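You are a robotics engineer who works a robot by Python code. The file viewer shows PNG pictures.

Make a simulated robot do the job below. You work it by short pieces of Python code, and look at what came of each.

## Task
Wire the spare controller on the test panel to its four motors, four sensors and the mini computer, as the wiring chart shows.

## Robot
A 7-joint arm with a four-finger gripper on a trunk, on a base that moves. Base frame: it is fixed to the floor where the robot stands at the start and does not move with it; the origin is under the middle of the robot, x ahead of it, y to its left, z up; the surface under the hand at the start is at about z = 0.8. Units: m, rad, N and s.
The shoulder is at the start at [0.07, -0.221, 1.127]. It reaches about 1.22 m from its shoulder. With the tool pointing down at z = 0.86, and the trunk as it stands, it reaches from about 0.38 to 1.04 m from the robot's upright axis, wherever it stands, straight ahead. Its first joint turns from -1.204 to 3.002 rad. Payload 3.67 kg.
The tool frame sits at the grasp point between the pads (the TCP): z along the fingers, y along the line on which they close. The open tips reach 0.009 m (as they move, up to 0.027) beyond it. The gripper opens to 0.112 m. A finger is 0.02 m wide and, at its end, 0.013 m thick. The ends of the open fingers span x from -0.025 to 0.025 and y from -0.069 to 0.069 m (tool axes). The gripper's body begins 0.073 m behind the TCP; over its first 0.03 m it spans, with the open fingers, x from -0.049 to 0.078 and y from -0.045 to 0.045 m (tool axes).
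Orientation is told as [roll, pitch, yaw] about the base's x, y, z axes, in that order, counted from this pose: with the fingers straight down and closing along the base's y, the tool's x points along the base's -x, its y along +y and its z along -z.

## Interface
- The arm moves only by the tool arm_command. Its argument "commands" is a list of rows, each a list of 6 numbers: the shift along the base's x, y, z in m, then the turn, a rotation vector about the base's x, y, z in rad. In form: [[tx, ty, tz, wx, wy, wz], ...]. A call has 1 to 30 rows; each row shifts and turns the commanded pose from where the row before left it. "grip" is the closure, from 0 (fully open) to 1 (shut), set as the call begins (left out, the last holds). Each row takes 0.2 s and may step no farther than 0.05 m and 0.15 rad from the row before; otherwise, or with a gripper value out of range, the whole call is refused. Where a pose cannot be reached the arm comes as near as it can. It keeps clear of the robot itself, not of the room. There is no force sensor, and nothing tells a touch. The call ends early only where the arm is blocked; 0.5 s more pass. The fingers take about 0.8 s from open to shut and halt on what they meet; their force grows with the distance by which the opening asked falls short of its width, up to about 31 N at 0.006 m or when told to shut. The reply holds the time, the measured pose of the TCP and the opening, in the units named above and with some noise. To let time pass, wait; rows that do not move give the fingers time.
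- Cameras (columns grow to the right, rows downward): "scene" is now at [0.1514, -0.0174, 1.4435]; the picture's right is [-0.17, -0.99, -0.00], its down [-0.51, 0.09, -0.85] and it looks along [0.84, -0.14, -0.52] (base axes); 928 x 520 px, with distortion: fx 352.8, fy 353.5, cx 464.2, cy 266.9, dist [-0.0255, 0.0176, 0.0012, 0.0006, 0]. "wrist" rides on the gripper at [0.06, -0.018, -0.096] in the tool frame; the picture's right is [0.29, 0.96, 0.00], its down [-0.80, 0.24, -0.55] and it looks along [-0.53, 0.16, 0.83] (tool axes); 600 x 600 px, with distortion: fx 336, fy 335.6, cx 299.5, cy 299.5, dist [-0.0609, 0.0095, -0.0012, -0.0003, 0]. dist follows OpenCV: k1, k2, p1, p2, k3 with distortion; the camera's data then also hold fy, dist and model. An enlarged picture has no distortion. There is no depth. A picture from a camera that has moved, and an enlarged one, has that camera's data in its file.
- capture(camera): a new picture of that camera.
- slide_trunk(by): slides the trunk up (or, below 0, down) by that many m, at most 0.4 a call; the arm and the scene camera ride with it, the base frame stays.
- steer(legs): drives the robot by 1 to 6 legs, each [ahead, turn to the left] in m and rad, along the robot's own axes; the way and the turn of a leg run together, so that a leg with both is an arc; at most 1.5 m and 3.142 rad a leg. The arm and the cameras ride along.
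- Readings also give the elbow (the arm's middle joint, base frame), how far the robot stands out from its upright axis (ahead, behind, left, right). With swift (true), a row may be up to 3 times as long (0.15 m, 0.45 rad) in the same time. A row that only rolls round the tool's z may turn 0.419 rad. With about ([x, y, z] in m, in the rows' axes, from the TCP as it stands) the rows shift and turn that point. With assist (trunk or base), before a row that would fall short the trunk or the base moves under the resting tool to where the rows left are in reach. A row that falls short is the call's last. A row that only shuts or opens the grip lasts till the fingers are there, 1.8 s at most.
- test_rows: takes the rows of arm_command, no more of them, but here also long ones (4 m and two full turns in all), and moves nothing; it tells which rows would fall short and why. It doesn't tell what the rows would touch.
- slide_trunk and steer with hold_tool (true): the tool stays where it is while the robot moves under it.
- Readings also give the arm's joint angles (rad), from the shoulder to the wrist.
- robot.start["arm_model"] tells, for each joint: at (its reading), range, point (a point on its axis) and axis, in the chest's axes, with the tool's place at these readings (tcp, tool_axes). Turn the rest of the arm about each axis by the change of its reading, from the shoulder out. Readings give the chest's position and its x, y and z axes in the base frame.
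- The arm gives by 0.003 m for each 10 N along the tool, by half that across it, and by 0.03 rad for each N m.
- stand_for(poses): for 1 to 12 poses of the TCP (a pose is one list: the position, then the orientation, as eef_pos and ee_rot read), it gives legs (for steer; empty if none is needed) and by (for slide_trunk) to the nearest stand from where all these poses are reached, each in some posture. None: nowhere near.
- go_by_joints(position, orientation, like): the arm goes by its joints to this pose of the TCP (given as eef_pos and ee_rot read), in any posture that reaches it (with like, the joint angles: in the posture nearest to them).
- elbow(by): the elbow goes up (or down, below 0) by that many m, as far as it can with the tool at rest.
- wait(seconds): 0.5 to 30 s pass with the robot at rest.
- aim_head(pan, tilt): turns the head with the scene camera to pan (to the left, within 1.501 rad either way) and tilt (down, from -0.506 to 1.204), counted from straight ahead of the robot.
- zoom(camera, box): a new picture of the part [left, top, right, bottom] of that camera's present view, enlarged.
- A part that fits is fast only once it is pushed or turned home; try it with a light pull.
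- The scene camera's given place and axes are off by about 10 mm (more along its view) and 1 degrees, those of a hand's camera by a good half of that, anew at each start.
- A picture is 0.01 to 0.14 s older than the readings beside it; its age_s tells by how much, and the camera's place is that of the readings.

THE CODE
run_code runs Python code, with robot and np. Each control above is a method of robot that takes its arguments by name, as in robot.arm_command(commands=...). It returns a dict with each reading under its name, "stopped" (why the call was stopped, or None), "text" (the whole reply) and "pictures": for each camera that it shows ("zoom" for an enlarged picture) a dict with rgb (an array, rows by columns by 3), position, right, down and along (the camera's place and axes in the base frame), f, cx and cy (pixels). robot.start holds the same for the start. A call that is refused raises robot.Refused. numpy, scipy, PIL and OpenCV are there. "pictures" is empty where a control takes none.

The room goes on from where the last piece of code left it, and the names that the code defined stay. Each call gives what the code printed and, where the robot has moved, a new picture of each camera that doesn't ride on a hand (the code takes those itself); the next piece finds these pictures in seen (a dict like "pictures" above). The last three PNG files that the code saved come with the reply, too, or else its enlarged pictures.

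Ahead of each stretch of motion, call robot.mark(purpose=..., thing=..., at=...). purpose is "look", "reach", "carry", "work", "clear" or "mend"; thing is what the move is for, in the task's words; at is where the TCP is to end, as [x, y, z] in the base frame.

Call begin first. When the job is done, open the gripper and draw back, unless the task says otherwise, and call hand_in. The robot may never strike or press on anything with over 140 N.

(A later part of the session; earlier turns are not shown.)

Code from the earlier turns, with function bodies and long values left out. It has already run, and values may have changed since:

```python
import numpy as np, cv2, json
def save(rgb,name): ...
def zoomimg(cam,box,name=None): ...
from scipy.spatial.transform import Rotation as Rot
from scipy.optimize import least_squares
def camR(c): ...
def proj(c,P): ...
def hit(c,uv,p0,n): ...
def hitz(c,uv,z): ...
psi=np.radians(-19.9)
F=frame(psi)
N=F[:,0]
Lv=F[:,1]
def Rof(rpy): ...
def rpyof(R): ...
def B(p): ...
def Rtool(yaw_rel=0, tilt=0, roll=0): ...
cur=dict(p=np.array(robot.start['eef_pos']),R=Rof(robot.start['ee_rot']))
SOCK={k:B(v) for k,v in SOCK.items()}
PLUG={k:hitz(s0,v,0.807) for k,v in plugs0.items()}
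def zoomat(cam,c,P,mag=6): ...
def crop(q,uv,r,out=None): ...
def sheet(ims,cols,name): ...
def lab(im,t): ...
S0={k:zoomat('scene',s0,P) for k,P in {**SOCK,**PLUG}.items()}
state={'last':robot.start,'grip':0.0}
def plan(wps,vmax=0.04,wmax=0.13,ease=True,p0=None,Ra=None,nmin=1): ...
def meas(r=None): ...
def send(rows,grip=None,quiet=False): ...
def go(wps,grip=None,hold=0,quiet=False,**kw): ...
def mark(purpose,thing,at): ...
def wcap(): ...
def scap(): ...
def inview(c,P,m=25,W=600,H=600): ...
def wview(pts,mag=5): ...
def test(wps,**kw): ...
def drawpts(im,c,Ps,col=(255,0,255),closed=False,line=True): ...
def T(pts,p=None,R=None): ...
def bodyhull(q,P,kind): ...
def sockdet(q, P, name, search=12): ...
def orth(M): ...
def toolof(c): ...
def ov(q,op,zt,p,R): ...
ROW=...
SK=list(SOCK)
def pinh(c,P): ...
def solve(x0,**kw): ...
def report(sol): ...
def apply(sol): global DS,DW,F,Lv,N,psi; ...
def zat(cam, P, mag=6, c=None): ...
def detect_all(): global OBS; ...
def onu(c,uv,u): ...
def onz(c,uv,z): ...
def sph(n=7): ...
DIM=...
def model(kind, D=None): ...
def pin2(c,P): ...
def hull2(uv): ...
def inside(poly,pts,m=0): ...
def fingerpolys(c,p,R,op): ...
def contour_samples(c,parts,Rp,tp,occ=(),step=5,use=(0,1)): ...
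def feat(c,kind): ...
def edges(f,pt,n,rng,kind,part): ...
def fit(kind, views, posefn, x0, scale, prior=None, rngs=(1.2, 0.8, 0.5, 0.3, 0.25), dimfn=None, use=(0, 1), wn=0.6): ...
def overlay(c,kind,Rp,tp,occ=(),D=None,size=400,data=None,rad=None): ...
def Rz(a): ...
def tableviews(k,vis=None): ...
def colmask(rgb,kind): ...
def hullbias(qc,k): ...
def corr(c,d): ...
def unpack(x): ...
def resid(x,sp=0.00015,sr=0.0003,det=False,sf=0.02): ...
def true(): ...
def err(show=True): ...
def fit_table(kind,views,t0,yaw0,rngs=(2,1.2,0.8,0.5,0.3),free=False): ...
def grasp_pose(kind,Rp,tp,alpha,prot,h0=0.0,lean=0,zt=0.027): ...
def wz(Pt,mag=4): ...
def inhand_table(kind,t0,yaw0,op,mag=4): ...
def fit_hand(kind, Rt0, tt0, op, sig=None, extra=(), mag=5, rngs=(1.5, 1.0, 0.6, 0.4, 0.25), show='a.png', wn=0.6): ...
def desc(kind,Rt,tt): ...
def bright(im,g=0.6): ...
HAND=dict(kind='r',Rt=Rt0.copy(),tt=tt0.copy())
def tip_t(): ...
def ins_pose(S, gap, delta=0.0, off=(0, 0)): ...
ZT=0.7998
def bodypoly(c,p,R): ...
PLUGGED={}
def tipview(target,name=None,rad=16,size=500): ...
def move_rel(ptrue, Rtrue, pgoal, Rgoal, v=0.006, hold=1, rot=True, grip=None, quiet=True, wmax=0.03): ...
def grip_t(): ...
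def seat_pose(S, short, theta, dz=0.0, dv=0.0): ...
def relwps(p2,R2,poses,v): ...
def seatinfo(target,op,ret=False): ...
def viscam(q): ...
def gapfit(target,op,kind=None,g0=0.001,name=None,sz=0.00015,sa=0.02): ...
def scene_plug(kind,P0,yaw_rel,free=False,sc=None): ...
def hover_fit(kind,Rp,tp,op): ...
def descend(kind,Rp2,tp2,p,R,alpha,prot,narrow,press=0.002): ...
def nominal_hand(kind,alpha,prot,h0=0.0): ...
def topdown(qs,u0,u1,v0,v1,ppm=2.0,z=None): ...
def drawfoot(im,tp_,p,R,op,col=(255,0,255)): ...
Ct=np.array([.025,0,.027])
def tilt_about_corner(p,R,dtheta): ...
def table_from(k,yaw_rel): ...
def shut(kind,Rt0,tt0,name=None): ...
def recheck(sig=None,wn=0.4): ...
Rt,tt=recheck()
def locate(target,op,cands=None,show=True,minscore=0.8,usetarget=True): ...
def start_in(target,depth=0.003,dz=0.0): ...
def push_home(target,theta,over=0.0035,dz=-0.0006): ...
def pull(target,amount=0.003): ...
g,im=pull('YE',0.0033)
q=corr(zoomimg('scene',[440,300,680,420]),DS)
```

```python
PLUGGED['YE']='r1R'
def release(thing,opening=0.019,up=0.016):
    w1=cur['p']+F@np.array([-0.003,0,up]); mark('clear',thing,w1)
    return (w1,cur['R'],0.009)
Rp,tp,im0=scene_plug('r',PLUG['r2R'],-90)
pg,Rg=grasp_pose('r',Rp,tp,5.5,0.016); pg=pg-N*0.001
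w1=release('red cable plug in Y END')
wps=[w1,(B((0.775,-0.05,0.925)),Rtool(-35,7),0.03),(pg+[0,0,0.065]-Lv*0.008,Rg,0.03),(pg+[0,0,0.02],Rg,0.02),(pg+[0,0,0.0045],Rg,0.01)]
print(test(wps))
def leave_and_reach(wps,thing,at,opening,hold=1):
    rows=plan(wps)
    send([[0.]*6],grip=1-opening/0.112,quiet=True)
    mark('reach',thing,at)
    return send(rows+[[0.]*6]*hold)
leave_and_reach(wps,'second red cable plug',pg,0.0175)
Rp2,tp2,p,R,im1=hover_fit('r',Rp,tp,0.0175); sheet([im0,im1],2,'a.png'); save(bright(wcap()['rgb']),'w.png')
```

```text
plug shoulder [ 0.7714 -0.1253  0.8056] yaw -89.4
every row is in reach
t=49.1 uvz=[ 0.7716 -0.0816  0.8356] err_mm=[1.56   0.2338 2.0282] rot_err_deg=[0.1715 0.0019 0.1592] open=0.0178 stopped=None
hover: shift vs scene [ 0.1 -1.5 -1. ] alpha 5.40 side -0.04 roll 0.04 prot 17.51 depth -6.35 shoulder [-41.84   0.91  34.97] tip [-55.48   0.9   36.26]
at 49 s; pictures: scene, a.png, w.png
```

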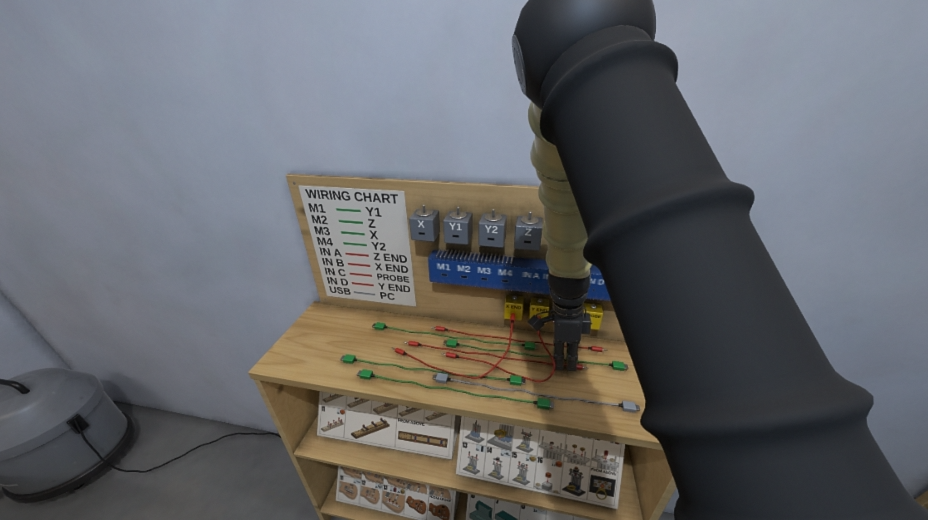

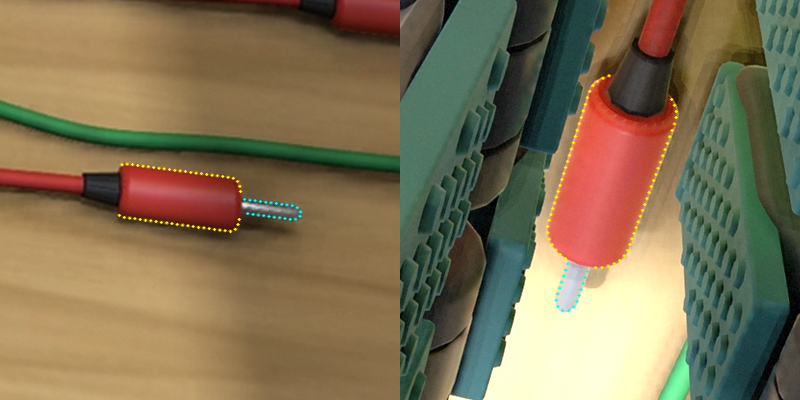

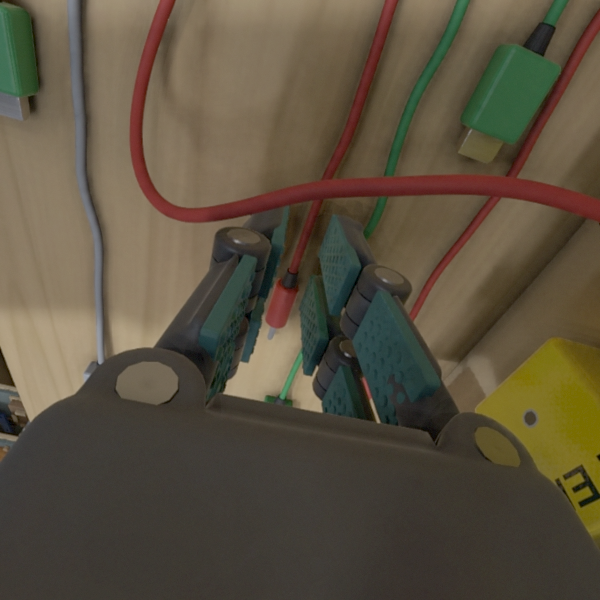

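```python
def descend(kind,Rp2,tp2,p,R,alpha,prot,narrow=None,press=0.003,side=0.0):
    pg,Rg=grasp_pose(kind,Rp2,tp2,alpha,prot)
    d=pg-p; d[2]=0; zf=pg[2]-press
    dR=Rot.from_matrix(Rg@R.T).as_rotvec(); Rn=Rg@R.T@cur['R'] if np.linalg.norm(dR)>0.02 else cur['R']
    end=cur['p']+d+Rg[:,1]*side; end[2]=zf
    wps=[(end,Rn,0.004)]
    if side:
        m1=cur['p']+d+Rg[:,1]*side*0.25; m1[2]=pg[2]+0.002; m2=end.copy(); m2[2]=pg[2]+0.0005
        wps=[(m1,Rn,0.004),(m2,Rn,0.004)]+wps
    go(wps,grip=None if narrow is None else 1-narrow/0.112,hold=1,ease=False,wmax=0.06,quiet=True)
def check_down(kind,Rp2,tp2,op,side=0.0):
    p,R=true(); t0=tp2+R[:,1]*side*0.5
    Rp3,tp3,p,R,im1=hover_fit(kind,Rp2,t0,op); print('corner height',round(((p+R@Ct)[2]-ZT)*1000,1),'z err',round((p-cur['p'])[2]*1000,1))
    Rt,tt,x,sd,info=fit_hand(kind,R.T@Rp3,R.T@(tp3-p),op,sig=[.005,.003,.005,.001 if kind=='r' else .01,.004,.05],mag=6); print('free',desc(kind,Rt,tt),'sd z',round(sd[2]*1000,2))
    return Rt,tt,im1
print(R[:,1]@F)
descend('r',Rp2,tp2,p,R,5.5,0.016,side=-0.0055)
Rt,tt,im1=check_down('r',Rp2,tp2,0.0178,side=-0.0055); save(im1,'a.png')
```

```text
[1.     0.0099 0.0007]
hover: shift vs scene [-1.2  0.5  1. ] alpha 6.78 side -2.09 roll -0.07 prot 15.06 depth 1.02 shoulder [-40.13   1.2   27.77] tip [-53.73   0.7   29.39]
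corner height 0.7 z err 3.6
free alpha 6.71 side -2.04 roll -0.07 prot 14.49 depth 1.62 shoulder [-39.63   1.11  27.09] tip [-53.23   0.63  28.69] sd z 0.49
at 50 s; pictures: scene, a.png
```

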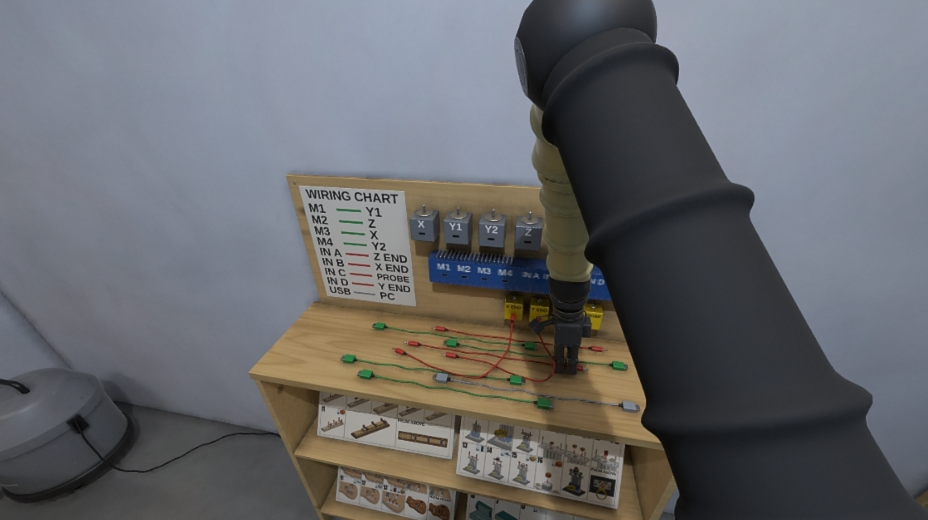

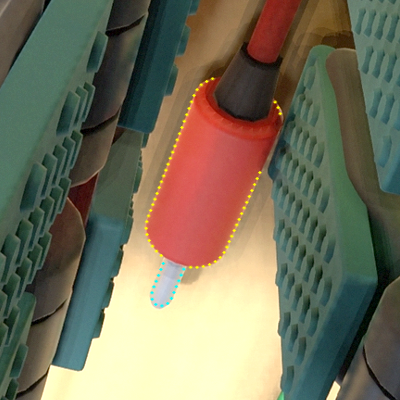

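```python
Rt0,tt0=nominal_hand('r',5.5,0.0155,h0=0.0001)
im0=shut('r',Rt0,tt0)
pp,Rr=ins_pose(SOCK['ZE'],0.008,2.0)
wps=[(cur['p']+[0,0,0.025]-Lv*0.004,cur['R'],0.015),(B((0.745,-0.098,0.895)),Rtool(-45,7),0.03),(pp-N*0.028,Rr,0.03),(pp,Rr,0.012)]
print(test(wps))
mark('carry','red cable plug to Z END',pp)
go(wps,hold=1)
Rt,tt=recheck(); HAND.update(Rt=Rt,tt=tt)
p2,R2=locate('ZE',0.012); sheet([cv2.resize(im0,(500,500)),tipview('ZE')],2,'a.png'); save(bright(state['loc']['c']['rgb']),'w.png')
```

```text
t=51.0 uvz=[ 0.7674 -0.0838  0.8286] err_mm=[ 1.8968 -0.4243  2.5282] rot_err_deg=[ 0.1153 -0.113  -0.0018] open=0.012 stopped=None
held: alpha 5.57 side -0.33 roll -0.00 prot 15.01 depth 0.91 shoulder [-40.02  -0.38  27.55] tip [-53.66  -0.46  28.88]
every row is in reach
t=55.2 uvz=[ 0.7903 -0.0772  0.8977] err_mm=[ 2.6605 -0.0155  0.3336] rot_err_deg=[ 0.24   -0.1048  0.2031] open=0.012 stopped=None
recheck: tip moved [ 0.02 -0.02  0.02] alpha 5.42 side -0.22 roll 0.00 prot 14.99 depth 0.82 shoulder [-39.99  -0.42  27.6 ] tip [-53.63  -0.47  28.9 ]
locate ZE: used ['ZE', 'PR'] shift [0.03 0.18 0.06] | tip rel [-6.72  0.45  0.45] up/left/roll [2.2  0.36 0.23] | vs cmd [1.28 0.12 0.42]
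at 55 s; pictures: scene, a.png, w.png
```

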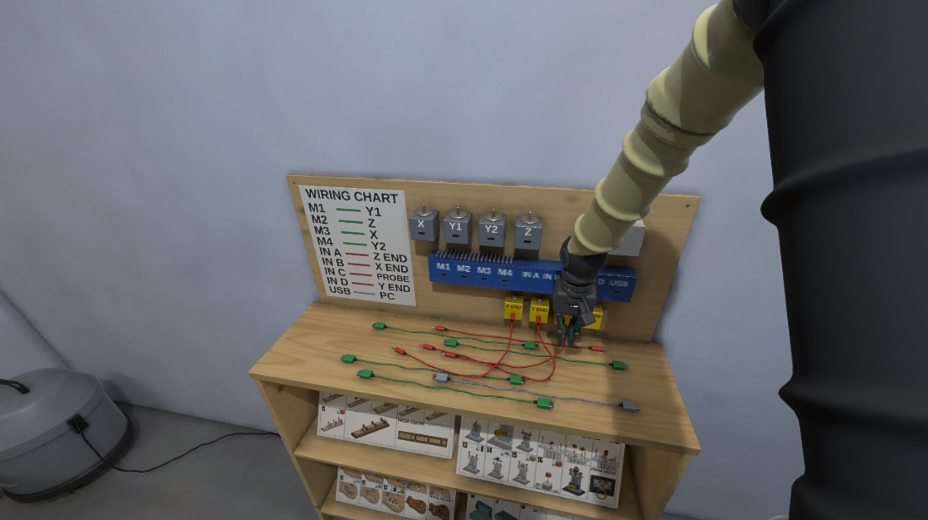

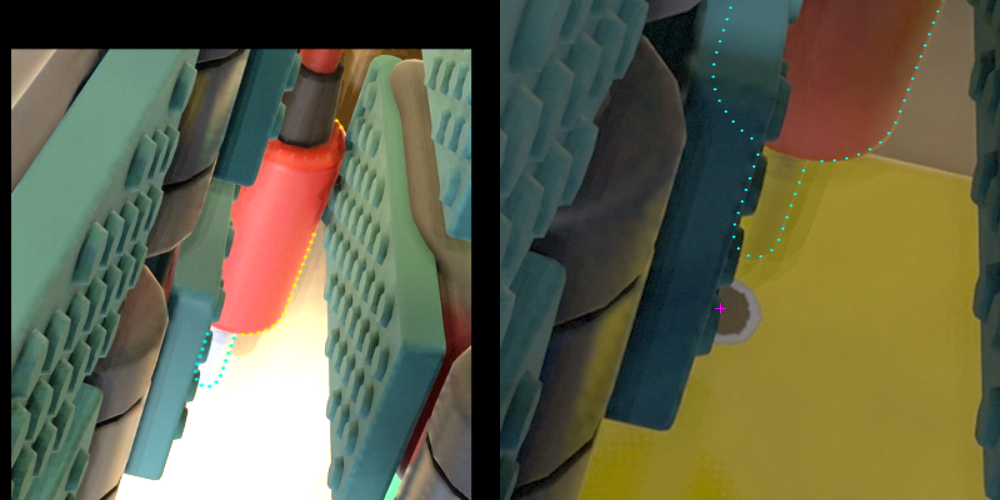

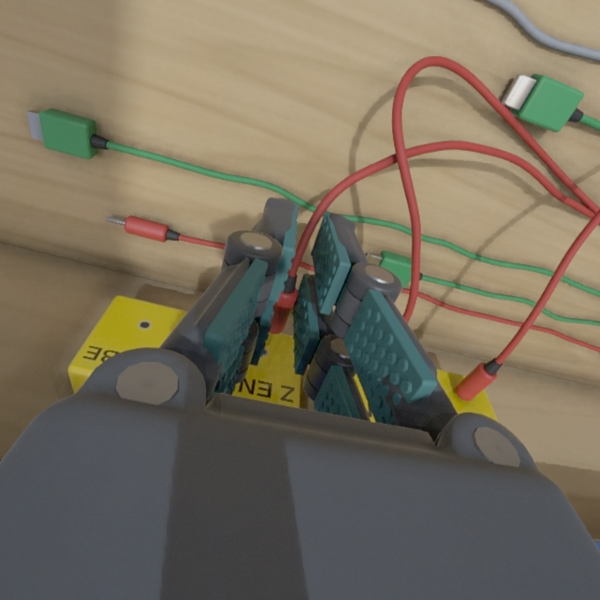

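```python
mark('work','red cable plug into Z END',ins_pose(SOCK['ZE'],-0.0137,4.0)[0])
i0=start_in('ZE',dz=-0.0003); L=state['loc']
if L['rel'][0]>1.9 and np.hypot(*L['rel'][1:])<1.2:
    g,im=push_home('ZE',10.6); sheet([i0,im],2,'a.png')
else: save(i0,'a.png')
```

```text
locate ZE: used ['PR'] shift [-1.13 -0.72 -0.65] | tip rel [ 1.43 -0.94  0.47] up/left/roll [2.06 0.3  0.27] | vs cmd [-0.24 -0.78  1.33]
at 56 s; pictures: scene, a.png
```

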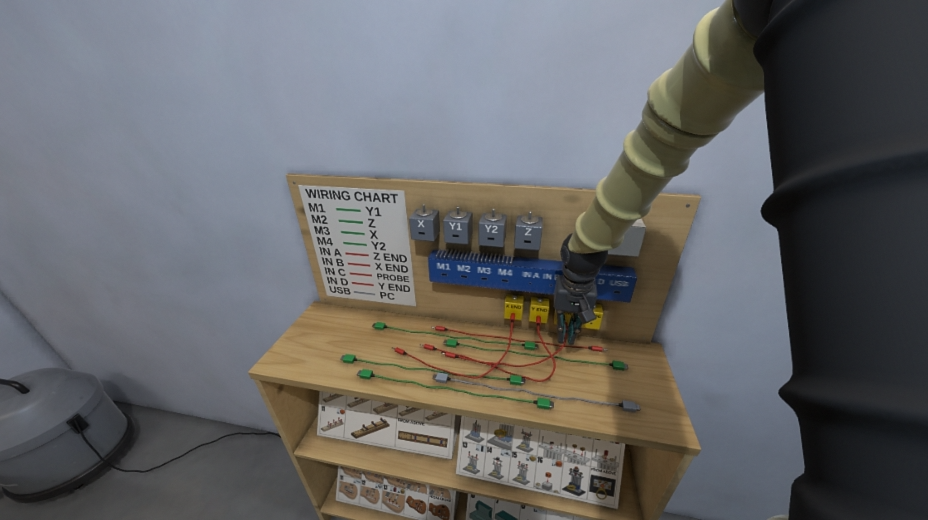

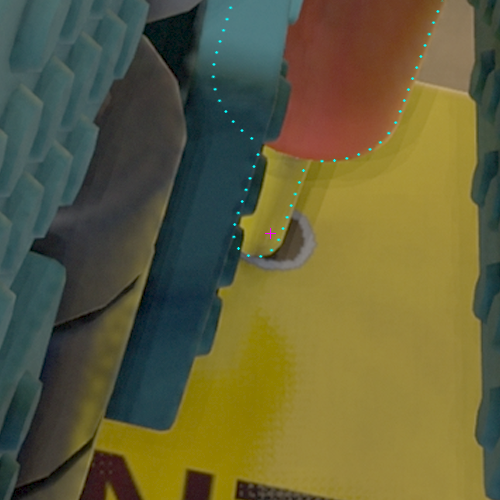

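```python
def rectify(q,P,hv,z0,z1,res=0.2):
    gv,gz=np.meshgrid(-np.arange(-int(hv/res),int(hv/res)+1)*res/1000,(z1-np.arange(int((z1-z0)/res)+1)*res)/1000)
    G=P+gv[...,None]*Lv+gz[...,None]*np.array([0,0,1.])
    uv=pin2(q,G.reshape(-1,3)).reshape(*gv.shape,2).astype(np.float32); h,w=q['rgb'].shape[:2]
    ok=(uv[...,0]>1)&(uv[...,0]<w-2)&(uv[...,1]>1)&(uv[...,1]<h-2)
    return cv2.remap(q['rgb'],uv[...,0],uv[...,1],cv2.INTER_LINEAR,borderMode=cv2.BORDER_REPLICATE),G,uv,ok
TEX={}
for k in SK:
    q=corr(S0[k],DS); uv,s_,_,_=sockdet(q,SOCK[k],k,3); P=hit(q,uv,SOCK[k],N)
    I,G,uv,ok=rectify(q,P,22,6,36); g=I.astype(np.float32).mean(2)
    pats=[]
    for x in range(0,g.shape[1]-45,15):
        for y in range(0,g.shape[0]-50,15):
            t=g[y:y+51,x:x+46]; gx,gy=np.gradient(cv2.GaussianBlur(t,(0,0),1.5)); M=np.array([[np.mean(gx*gx),np.mean(gx*gy)],[np.mean(gx*gy),np.mean(gy*gy)]])
            e=np.linalg.eigvalsh(M)[0]/ (t.std()**2+30)
            if t.std()>12 and e>0.008 and (6+30-(y*0.2))<(31 if ROW[k]==2 else 36.1): pats.append((t.copy(),G[y+25,x+22]-P+np.array(Lv)*(-0.0001)))
    TEX[k]=(I,pats)
sheet([lab(TEX[k][0].copy(),f'{k} {len(TEX[k][1])}') for k in SK],5,'b.png')
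def text_obs(c,k,p,R,op,maxn=3):
    cc=corr(c,DW); ctr=SOCK[k]+np.array([0,0,0.02])
    if not inview(cc,ctr,-20): return []
    uv=proj(cc,ctr)
    if uv[1]>430+0.14*max(uv[0]-205,0): return []
    q=corr(zat('wrist',ctr,4,c),DW); I,G,uv,ok=rectify(q,SOCK[k],26,2,40); g=cv2.GaussianBlur(I.astype(np.float32).mean(2),(0,0),1.3); out=[]
    for t,off in TEX[k][1]:
        x=int(round((26-(off@Lv)*1000)/0.2)); y=int(round((40-off[2]*1000)/0.2)); m=17
        if not ok[y-25:y+26,x-22:x+24].all(): continue
        W=g[max(y-25-m,0):y+26+m,max(x-22-m,0):x+24+m]; r=cv2.matchTemplate(W,t,cv2.TM_CCOEFF_NORMED); _,mx,_,loc=cv2.minMaxLoc(r)
        if mx>0.9 and 0<loc[0]<r.shape[1]-1 and 0<loc[1]<r.shape[0]-1:
            xx=max(x-22-m,0)+loc[0]+22.5; yy=max(y-25-m,0)+loc[1]+25
            sub=lambda a,b,c_:0.5*(a-c_)/(a-2*b+c_)
            xx+=sub(*r[loc[1],loc[0]-1:loc[0]+2]); yy+=sub(*r[loc[1]-1:loc[1]+2,loc[0]])
            Pm=SOCK[k]+Lv*(26-xx*0.2)/1000+np.array([0,0,(40-yy*0.2)/1000])
            out.append((mx,SOCK[k]+off,pin2(q,Pm[None])[0],q,(Pm-SOCK[k]-off)@F*1000))
    out.sort(key=lambda o:-o[0]); return out[:maxn]
def locate(target,op,cands=None,show=True,minscore=0.8,usetarget=True,verbose=False):
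    c=wcap(); p,R=toolof(c); cc=corr(c,DW); obs=[]; ims=[]
    for k in (cands or SK):
        if np.linalg.norm(SOCK[k]-SOCK[target])>0.2: continue
        for mx,P,uv,q,dd in text_obs(c,k,p,R,op):
            obs.append((k.lower(),P,q,uv,0.2))
            if verbose: print(k,round(mx,2),dd.round(2))
        if k in PLUGGED or not inview(cc,SOCK[k],8) or (k==target and not usetarget): continue
        uv=proj(cc,SOCK[k])
        if k!=target and uv[1]>400+0.14*max(uv[0]-205,0): continue
        q=corr(zat('wrist',SOCK[k],6,c),DW); uv,s_,I,bb=sockdet(q,SOCK[k],k,3.0)
        ok=s_>(0.55 if k==target else minscore)
        rad=50 if k in('A','B','C','D','XE','YE','ZE','PR') else 130
        im=bright(crop(q,uv,rad,200)).copy(); cv2.drawMarker(im,(100,100),(0,255,0) if ok else (255,0,0),0,12); ims.append(lab(im,f'{k} {s_:.2f}'))
        if ok: obs.append((k,SOCK[k],q,uv,0.08 if s_>0.85 else 0.2))
        if verbose and ok: print('sock',k,round(s_,2),((hit(q,uv,SOCK[k],N)-SOCK[k])@F*1000).round(2))
    def res(x):
        out=[]
        for k,P,q,uv,sg in obs:
            o=dict(q); Rr=Rot.from_rotvec(x[3:]).as_matrix(); o['position']=q['position']+x[:3]; o['right'],o['down'],o['along']=(Rr@camR(q)).T
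            pp,z=pinh(o,P); out+=list((pp-uv)*z/q['f']*1000/sg)
        return np.r_[out,x[:3]/0.001,x[3:]/0.0012]
    s=least_squares(res,np.zeros(6),x_scale=0.001,loss='soft_l1'); x=s.x
    Rr=Rot.from_rotvec(x[3:]).as_matrix(); cpos=cc['position']
    p2=cpos+x[:3]+Rr@(p-cpos); R2=Rr@R
    tip=p2+R2@tip_t(); rel=(tip-SOCK[target])@F*1000
    Rpw=F.T@R2@HAND['Rt']
    ang=(np.degrees(np.arcsin(Rpw[2,0])),np.degrees(np.arcsin(Rpw[1,0])),np.degrees(np.arcsin(Rpw[2,1])))
    if show: print(f'locate {target}: used',' '.join(o[0] for o in obs),f'(max res {np.abs(s.fun[:-6]).max() if obs else 0:.1f})','| tip rel',rel.round(2),'up/left/roll',np.round(ang,2),'| vs cmd',((p2-cur['p'])@F*1000).round(2))
    state['loc']=dict(p=p2,R=R2,c=c,pc=p,Rc=R,ims=ims,rel=rel,used=[o[0] for o in obs])
    return p2,R2
p2,R2=locate('ZE',0.012,usetarget=False,verbose=True); tipview('ZE','a.png')
```

```text
XE 0.96 [-0.   -1.36  1.61]
XE 0.94 [-0.   -1.37  1.63]
XE 0.92 [ 0.   -1.36  1.59]
ZE 0.98 [0.   0.37 1.44]
ZE 0.98 [-0.    0.35  1.44]
ZE 0.98 [0.   0.28 1.45]
PR 0.99 [0.   1.37 1.43]
PR 0.99 [0.   1.22 1.44]
PR 0.99 [-0.    1.23  1.43]
sock PR 0.95 [-0.   1.1  1.7]
locate ZE: used xe xe xe ze ze ze pr pr pr PR (max res 0.6) | tip rel [ 0.98 -0.82  0.84] up/left/roll [2.06 0.32 0.24] | vs cmd [-0.69 -0.66  1.7 ]
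at 56 s; pictures: b.png, a.png
```

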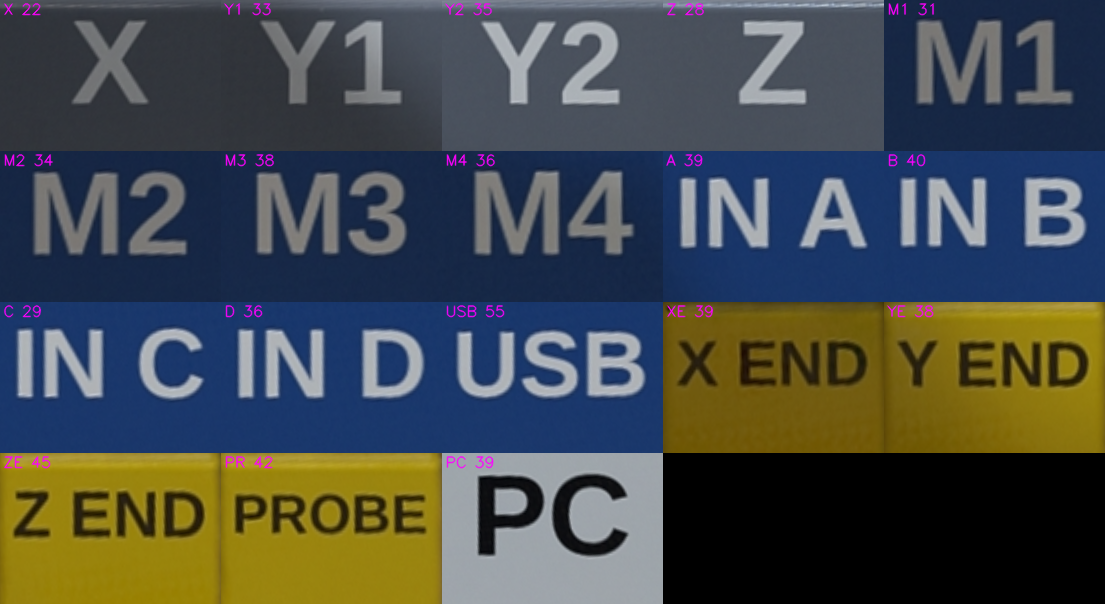

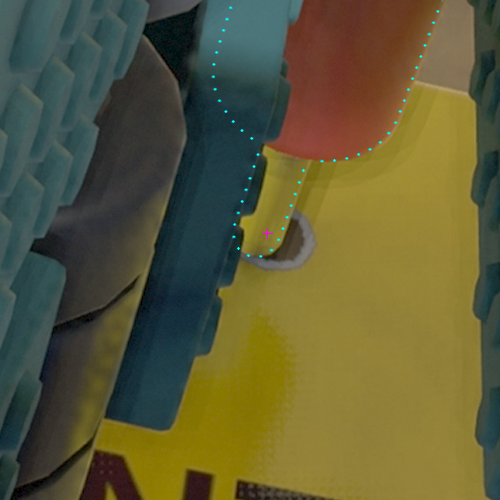

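```python
def deeper(target,depth=0.004):
    L=state['loc']; p2,R2=L['p'],L['R']; S=SOCK[target]; d0=cur['p']-p2; now=L['rel'][0]/1000
    tgt=lambda d:S+F@np.array([d,0,-0.0002])-R2@tip_t()+d0
    go([(tgt(now+0.0005),cur['R'],0.002),(tgt(depth),cur['R'],0.003)],hold=1,ease=False,quiet=True)
    locate(target,HAND['op'],usetarget=False); return tipview(target)
i0=deeper('ZE'); L=state['loc']
if L['rel'][0]>2.5 and np.hypot(*L['rel'][1:])<1.2:
    g,im=push_home('ZE',10.6); ims=[i0,im]
    if g<0.0006: g,im=pull('ZE',0.003); ims.append(im)
    sheet(ims,3,'a.png')
else: save(i0,'a.png')
```

```text
locate ZE: used xe xe xe ze ze ze pr pr pr PR (max res 0.6) | tip rel [ 5.33 -0.04  0.54] up/left/roll [2.28 0.16 0.18] | vs cmd [ 0.56 -0.52  2.22]
t=58.3 uvz=[ 0.8094 -0.0783  0.8958] err_mm=[-1.7753 -1.8734  1.192 ] rot_err_deg=[ 0.0184  0.6692 -0.041 ] open=0.012 stopped=None
locate ZE: used xe xe xe ze ze ze pr pr pr PR (max res 0.4) | tip rel [12.41 -0.06  1.56] up/left/roll [ 4.31 -0.19 -0.24] | vs cmd [-3.8  -0.38  2.17]
gap ZE: 1.41 mm  v,z [0.09 0.  ] rot [-0.  -2.7  0. ] sd 0.34 | hand: alpha 7.02 side -0.02 roll -0.26 prot 14.77 depth 0.72 shoulder [-39.75  -0.31  28.09] tip [-53.34  -0.31  29.77]
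at 58 s; pictures: scene, a.png
```

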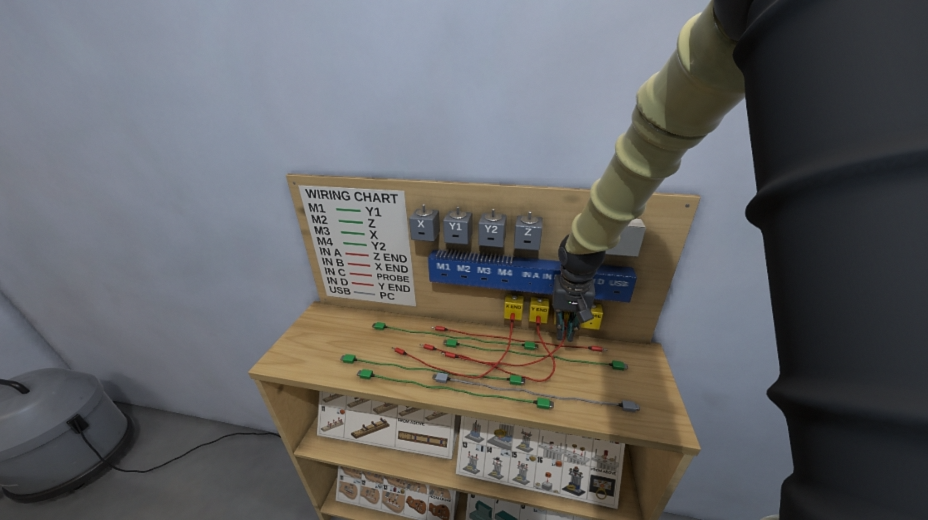

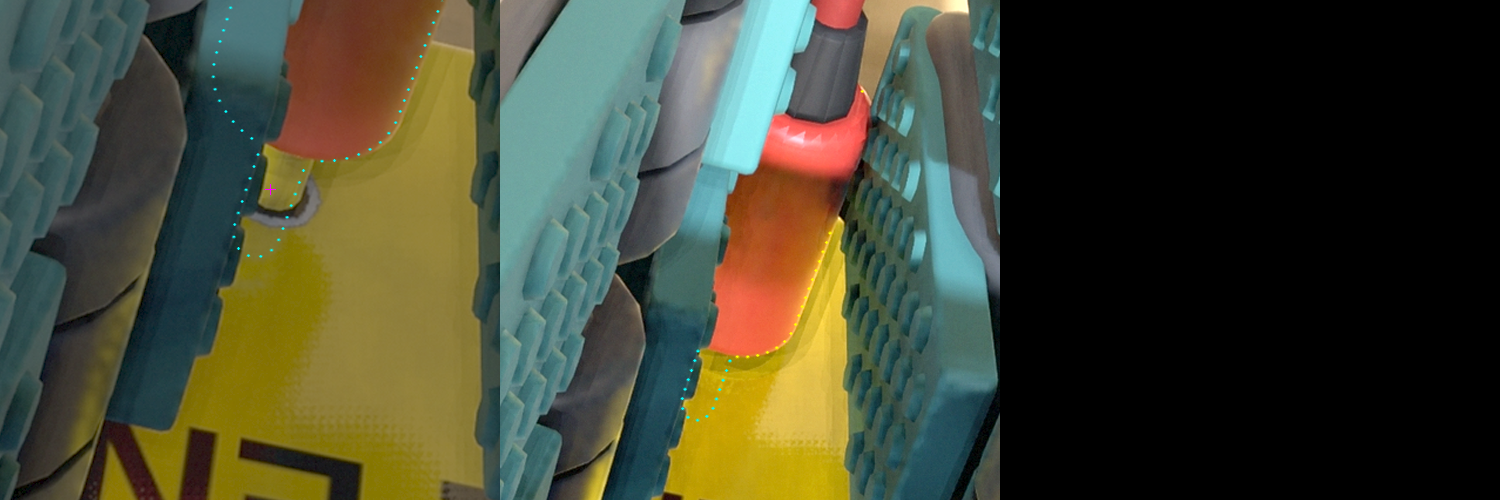

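```python
def press_more(target,du,dtheta=0.0,dz=0.0):
    G=grip_t(); Rn=F@Rot.from_rotvec([0,-np.radians(dtheta),0]).as_matrix()@F.T@cur['R']
    pn=cur['p']+cur['R']@G-Rn@G+F@np.array([du,0,dz])
    go([(pn,Rn,0.0015)],hold=2,ease=False,quiet=True)
    locate(target,HAND['op'],usetarget=False); return gapfit(target,HAND['op'])
g,im=press_more('ZE',0.0026,0.6); ims=[im]
if g<0.0006: g,im=pull('ZE',0.003); ims.append(im)
sheet(ims,2,'a.png'); print(state['last']['opening'])
q=corr(zoomimg('scene',[360,300,680,420]),DS); save(q['rgb'],'b.png')
```

```text
locate ZE: used xe xe xe ze ze ze pr pr pr PR (max res 0.6) | tip rel [13.63 -0.14  1.76] up/left/roll [ 4.96 -0.49 -0.53] | vs cmd [-5.17 -0.02  1.96]
gap ZE: 0.15 mm  v,z [0.13 0.01] rot [-0.  -3.6 -0.1] sd 0.33 | hand: alpha 6.74 side 0.19 roll -0.56 prot 14.79 depth 0.61 shoulder [-39.75  -0.27  28.14] tip [-53.36  -0.22  29.75]
t=60.5 uvz=[ 0.81   -0.0774  0.8951] err_mm=[ 4.6349 -0.9862  0.7438] rot_err_deg=[-0.2637 -0.2203 -0.0962] open=0.012 stopped=None
locate ZE: used xe xe xe ze ze ze pr pr pr PR (max res 0.2) | tip rel [13.39 -0.17  2.75] up/left/roll [ 5.85 -0.37 -0.41] | vs cmd [ 2.46 -0.22  2.05]
gap ZE: 0.04 mm  v,z [0.14 0.01] rot [-0.  -3.3 -0. ] sd 0.33 | hand: alpha 7.97 side 0.14 roll -0.45 prot 15.05 depth 0.12 shoulder [-39.92  -0.19  28.96] tip [-53.49  -0.16  30.86]
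0.012
at 61 s; pictures: scene, a.png, b.png
```

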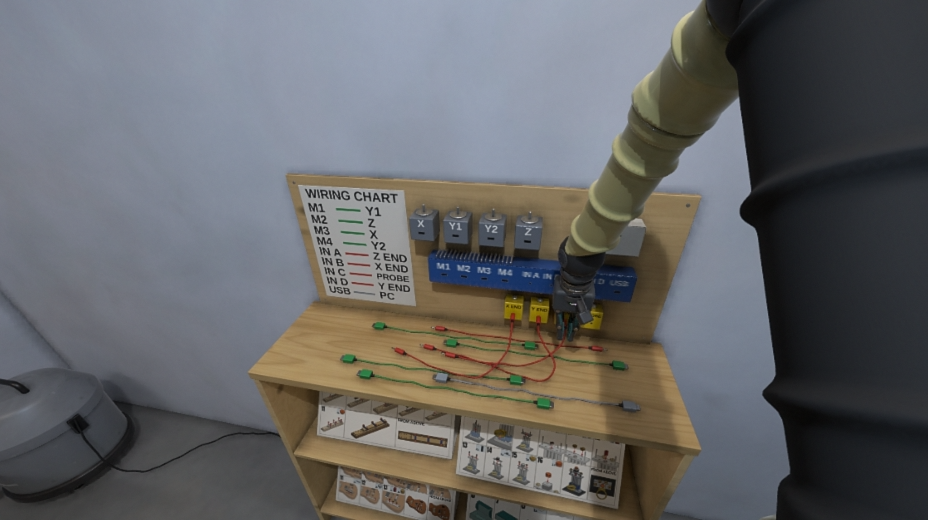

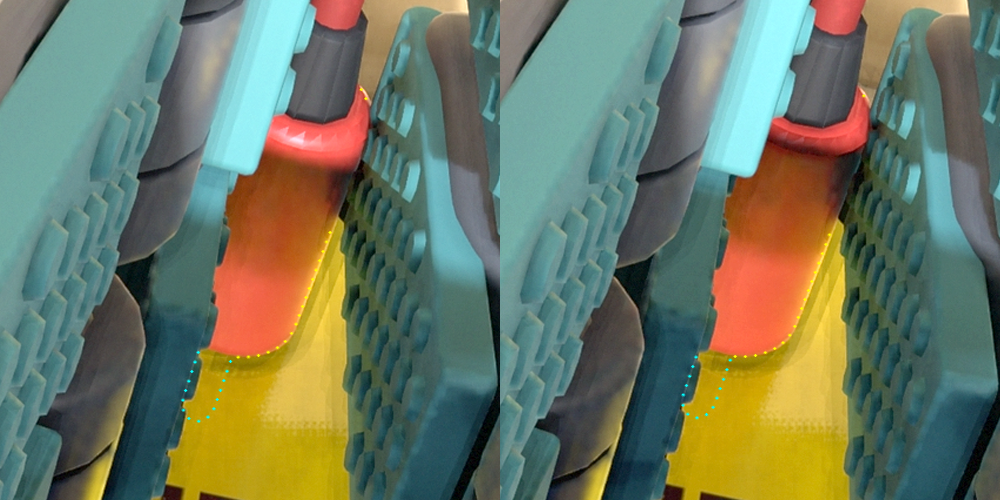

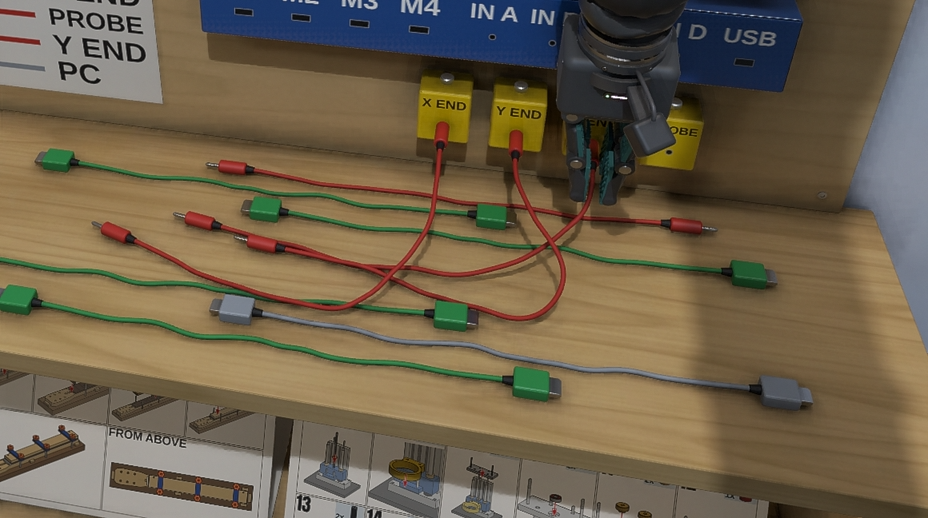

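```python
PLUGGED['ZE']='r2R'
def boxpts(x,y,z,n=5):
    g=np.array(np.meshgrid(np.linspace(*x,n),np.linspace(*y,n),np.linspace(*z,n))).reshape(3,-1).T; return g
def grippts(op):
    P={}; a=np.linspace(0,2*np.pi,20,endpoint=False); f=[]
    for s in(-1,1):
        for x in(-.025,-.005,.005,.025):
            for (yc,zc,r) in((op/2+.0075,.0215,.0055),(op/2+.0085,0,.0055),(op/2+.0135,-.025,.009),(op/4+.022,-.05,.008),(.030,-.078,.011)):
                f+=[[x,s*(yc+r*np.cos(t)),zc+r*np.sin(t)] for t in a]
            f.append([x,s*op/2,.027])
    P['fingers']=np.array(f)
    P['body']=boxpts((-.028,.028),(-.045,.045),(-.145,-.083),9)
    P['bump']=np.r_[boxpts((-.049,-.028),(-.015,.015),(-.12,-.085)),boxpts((-.042,-.035),(-.003,.003),(-.145,-.12),3)]
    P['camera']=boxpts((.04,.082),(-.036,0),(-.128,-.086))
    P['wrist']=np.array([[r*np.cos(t),r*np.sin(t),z] for z,r in((-.146,.038),(-.16,.038),(-.18,.038),(-.185,.048),(-.2,.05),(-.22,.052),(-.25,.052),(-.27,.045)) for t in a])
    return P
def obstacles():
    s={k:SOCK[k]@F for k in SOCK}; ub=0.885; O={}
    O['board']=((ub,ub+.02),(-.32,.64),(.8,1.205))
    O['ctrl']=((s['A'][0],ub),(-.213,.265),(.957,1.026)); O['fins']=((s['A'][0]+.003,ub),(.055,.25),(1.026,1.04))
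    for k in('X','Y1','Y2','Z'): O[k]=((s[k][0],ub),(s[k][1]-.028,s[k][1]+.028),(1.078,1.133)); O[k+'shaft']=((.852,.862),(s[k][1]-.004,s[k][1]+.004),(1.133,1.155))
    for k in('XE','YE','ZE','PR'): O[k]=((s[k][0],ub),(s[k][1]-.0235,s[k][1]+.0235),(.859,.913)); O[k+'btn']=((.862,.876),(s[k][1]-.006,s[k][1]+.006),(.913,.92))
    O['PC']=((s['PC'][0],ub),(-.203,-.082),(1.078,1.146))
    for k in PLUGGED:
        w=.006 if PLUGGED[k][0]=='r' else .01
        O['plug'+k]=((s[k][0]-.045,s[k][0]),(s[k][1]-w,s[k][1]+w),(s[k][2]-.006,s[k][2]+.006))
    return O
def clearance(p,R,op,skip=()):
    best=(1,None,None); O=obstacles()
    for nm,pts in grippts(op).items():
        W=(pts@R.T+p)@F
        for k,b in O.items():
            if k in skip: continue
            b=np.array(b); dd=np.maximum(b[:,0]-W,W-b[:,1]); d=np.linalg.norm(np.maximum(dd,0),axis=1)+np.minimum(dd.max(1),0); m=d.min()
            if m<best[0]: best=(m,nm,k)
    return best
def path_clear(rows,op,p=None,R=None,skip=(),show=True):
    p=cur['p'].copy() if p is None else p.copy(); R=cur['R'].copy() if R is None else R; out=[]
    for i,x in enumerate(rows):
        for h in range(2):
            p=p+np.array(x[:3])/2; R=Rot.from_rotvec(np.array(x[3:])/2).as_matrix()@R; out.append(clearance(p,R,op,skip)+(i,))
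    m=min(out,key=lambda o:o[0])
    if show: print(f'min clearance {m[0]*1000:.1f} mm {m[1]}-{m[2]} at row {m[3]}/{len(rows)}; end {out[-1][0]*1000:.1f} {out[-1][1]}-{out[-1][2]}')
    return m[0]
print('now',clearance(state['loc']['p'],state['loc']['R'],0.012,('plugZE',)))
Rp,tp,im0=scene_plug('r',PLUG['r0R'],-90)
yawp=np.arctan2(Rp[1,0],Rp[0,0])
def lean_pose(tp,yaw,lam,op,prot,lift=0.0,alpha=0.0,du=0.0):
    # the lower finger's rounded tip rests on the table; the plug's axis is centred between the pads
    R=Rof([np.radians(lam),-np.radians(alpha),yaw]); dv=Rz(yaw)[:,0]; sg=np.sign(lam) or 1
    G=np.r_[tp[:2],ZT+.00585]-dv*prot+N*du
    ball=R@np.array([.025,-sg*(op/2+.0075),.0215]); Fc=R@np.array([-.025,0,.027])
    p=G-Fc; e=((p+ball)[2]-ZT-.0055)/(-R[2,2]); p=p+R[:,2]*(e-lift)
    return p,R,e
for lam,du in((23,0),(18,-.01),(13,-.021),(12,-.023)):
    p_,R_,e=lean_pose(tp,yawp,lam,.016,.016,du=du); print(lam,du,round(e*1000,2),clearance(p_,R_,.016),p_@F)
Rins=Rtool(0,1,55); pins=SOCK['PR']-N*0.0-Rins@np.array([-.041,0,.025]); print(clearance(pins,Rins,.012),clearance(pins,Rins,.019))
ph,Rh,_=lean_pose(tp,yawp,23,.016,.016,lift=0.006)
w1=(cur['p']+F@np.array([-0.004,0,0.016]),cur['R'],0.009)
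wps=[w1,(B((0.768,-0.105,0.915)),Rtool(-45,3,10),0.03),(ph-Rh[:,2]*0.055,Rh,0.03),(ph-Rh[:,2]*0.015,Rh,0.02),(ph,Rh,0.009)]
path_clear(plan(wps),0.017,skip=('plugZE',))
pe,Re,_=lean_pose(tp,yawp,13,.016,.016,du=-.021)
print(test(wps+[(pe,Re),(B((0.77,-0.16,0.87)),Rtool(-60,0,25)),(pins-N*0.05,Rins),(pins,Rins)]))
save(im0,'a.png')
```

```text
now (np.float64(0.004122078498024706), 'bump', 'ctrl')
plug shoulder [ 0.8413 -0.1787  0.8056] yaw -90.0
23 0 -0.7 (np.float64(0.003207972641731782), 'fingers', 'PR') [ 0.8305 -0.1377  0.8311]
18 -0.01 0.83 (np.float64(0.007737530209869892), 'fingers', 'PR') [ 0.8232 -0.1377  0.8305]
13 -0.021 2.28 (np.float64(0.012094201184845008), 'body', 'ctrl') [ 0.8147 -0.1377  0.8297]
12 -0.023 2.56 (np.float64(0.011483421656222959), 'body', 'ctrl') [ 0.8132 -0.1377  0.8296]
(np.float64(0.0053091321442994), 'body', 'ctrl') (np.float64(0.0053091321442994), 'body', 'ctrl')
min clearance 5.1 mm fingers-PR at row 18/19; end 5.1 fingers-PR
every row is in reach
at 61 s; pictures: scene, a.png
```

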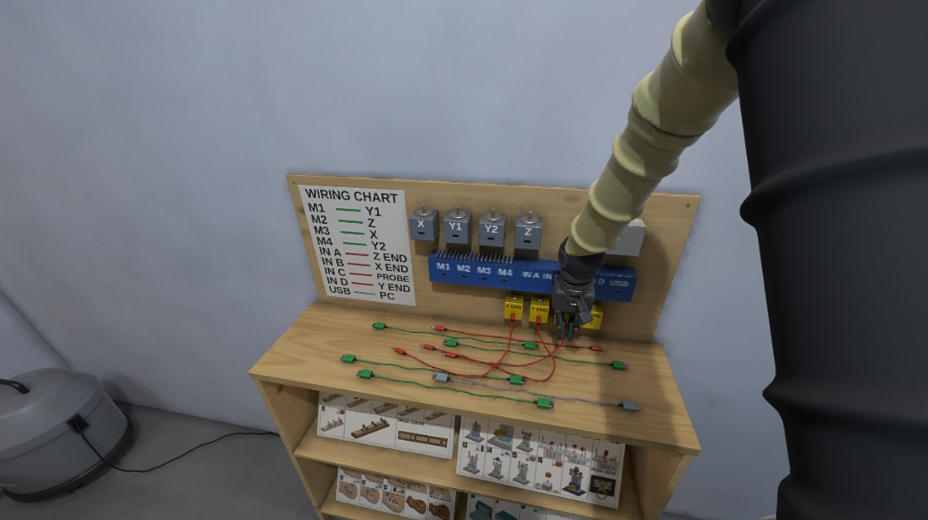

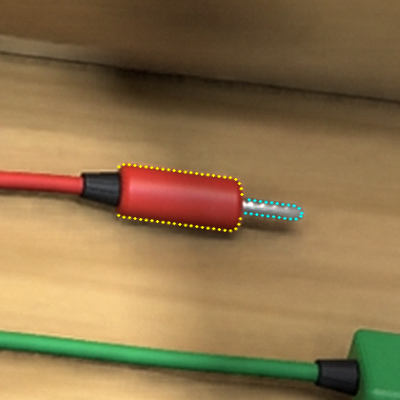

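```python
ph,Rh,_=lean_pose(tp,yawp,24,.016,.016,lift=0.006,du=-0.0005)
wps=[w1,(B((0.768,-0.105,0.915)),Rtool(-45,3,10),0.03),(ph-Rh[:,2]*0.055,Rh,0.03),(ph-Rh[:,2]*0.015,Rh,0.02),(ph,Rh,0.009)]
mark('clear','red cable plug in Z END',w1[0])
leave_and_reach(wps,'last red cable plug',ph,0.017)
Rp2,tp2,p,R,im1=hover_fit('r',Rp,tp,0.017); save(im1,'a.png'); save(bright(wcap()['rgb']),'w.png')
print(clearance(p-(tp2-tp),R,.017),state['last']['elbow'])
```

```text
t=65.5 uvz=[ 0.8283 -0.1366  0.8373] err_mm=[1.3056 1.0935 0.5731] rot_err_deg=[-0.172  -0.1787  0.0116] open=0.0168 stopped=None
hover: shift vs scene [ 2.2 -0.4 -0.7] alpha 0.10 side 0.01 roll 24.11 prot 17.59 depth -8.17 shoulder [-42.57   1.28  36.55] tip [-56.27   1.28  36.57]
(np.float64(0.008688387322300706), 'fingers', 'PR') [0.4427, -0.3305, 1.4735]
at 65 s; pictures: scene, a.png, w.png
```

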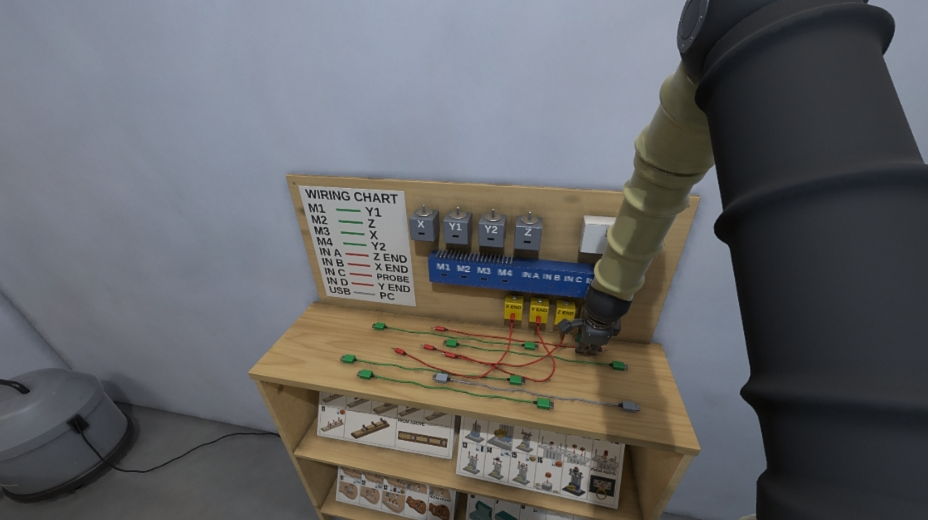

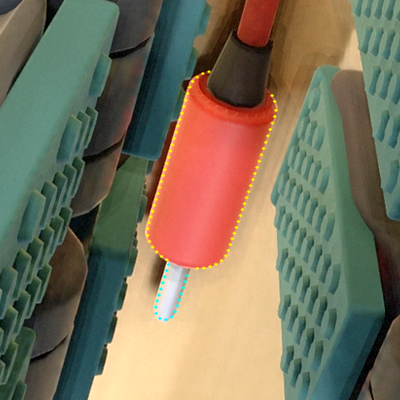

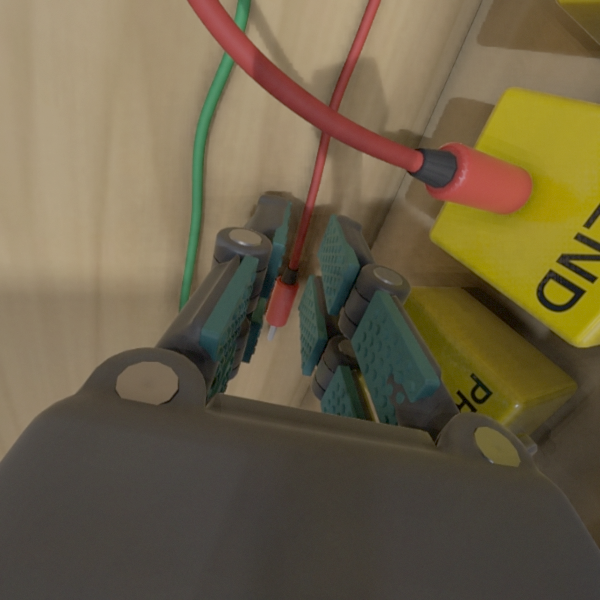

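```python
d0=cur['p']-p+np.array([0,0,tp2[2]-ZT-.00585])
seq=[(24,-0.0005,0.0004,0),(22,-0.005,0.0005,0),(17,-0.014,0.0005,0.5),(12,-0.0235,0.0003,1),(12,-0.0235,-0.0025,1)]
wps=[]
for lam,du,lift,al in seq:
    p_,R_,e=lean_pose(tp2,yawp,lam,.017,.0155,lift=lift,du=du,alpha=al); wps.append((p_+d0,R_,0.005))
path_clear(plan(wps,wmax=0.06),0.017)
mark('reach','last red cable plug',wps[-1][0])
go(wps,hold=1,wmax=0.06,ease=False)
tg=tp2-N*0.020
c=wcap(); p,R=toolof(c); q=corr(zat('wrist',tg,3,c),DW); save(bright(q['rgb']),'a.png'); print(p@F,(p-cur['p'])@F*1000)
```

```text
min clearance 2.9 mm fingers-PR at row 1/7; end 10.1 body-ctrl
t=66.9 uvz=[ 0.8153 -0.1397  0.8342] err_mm=[ 0.4669 -0.1623  8.172 ] rot_err_deg=[-0.26   -0.4906  0.1929] open=0.0168 stopped=None
[ 0.813  -0.1411  0.8349] [-1.7953 -1.5952  8.8315]
at 67 s; pictures: scene, a.png
```

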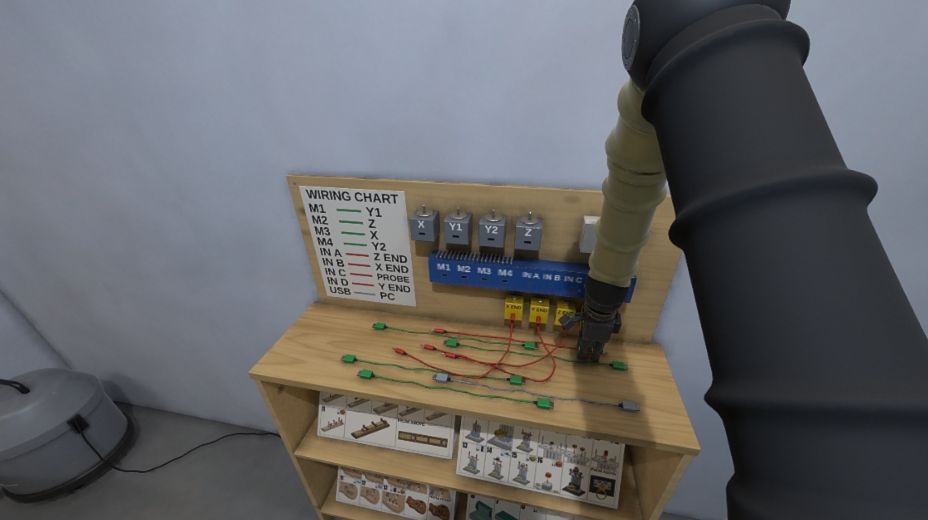

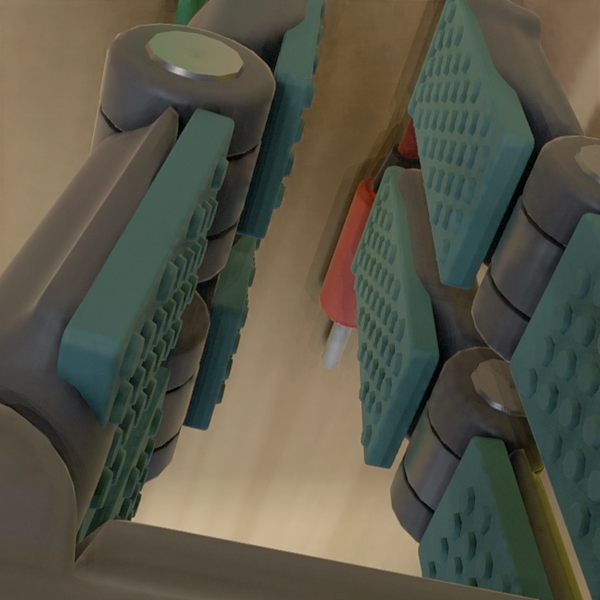

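```python
tipw=hitz(q,(330,364),ZT+.0058); shw=hitz(q,(346,312),ZT+.0058); rear=hitz(q,(385,185),ZT+.0058); print(tipw@F,shw@F,rear@F)
yaw=np.arctan2(*(tipw-rear)[[1,0]]); t0=tipw-Rz(yaw)[:,0]*.0135
occ=fingerpolys(q,p,R,0.0168)
Rp3,tp3,sd=fit_table('r',[(q,occ)],t0,yaw); yaw3=np.arctan2(Rp3[1,0],Rp3[0,0]); print(tp3@F,np.degrees(yaw3-psi),sd*1000)
save(overlay(dict(q,rgb=bright(q['rgb'],.7)),'r',Rp3,tp3,occ,size=500),'a.png')
for lam in(12,13,14,15,16,17):
    p_,R_,e=lean_pose(tp3,yaw3,lam,.016,.0155); print(lam,round(e*1000,2),clearance(p_,R_,.016),clearance(p_-R_[:,2]*.008,R_,.016))
```

```text
[ 0.8325 -0.1934  0.8056] [ 0.8317 -0.1806  0.8056] [ 0.8302 -0.1531  0.8056]
[ 0.8318 -0.1793  0.8057] -87.22521822075481 [ 0.1115  0.4741  0.4028 12.0096 25.4584  6.0025]
12 2.56 (np.float64(-0.0009983010995920916), 'body', 'ctrl') (np.float64(-0.0012428379997755368), 'body', 'ctrl')
13 2.28 (np.float64(0.0013443316649814907), 'body', 'ctrl') (np.float64(0.0014005034921166226), 'body', 'ctrl')
14 2.0 (np.float64(0.003914426606780951), 'fingers', 'PR') (np.float64(0.004139438284929242), 'body', 'ctrl')
15 1.71 (np.float64(0.004908308343986811), 'fingers', 'PR') (np.float64(0.006891080339418876), 'body', 'ctrl')
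16 1.42 (np.float64(0.005926167977487129), 'fingers', 'PR') (np.float64(0.008128681436872731), 'fingers', 'PR')
17 1.13 (np.float64(0.006959333517893351), 'fingers', 'PR') (np.float64(0.009295564805871903), 'fingers', 'PR')
at 67 s; pictures: a.png
```

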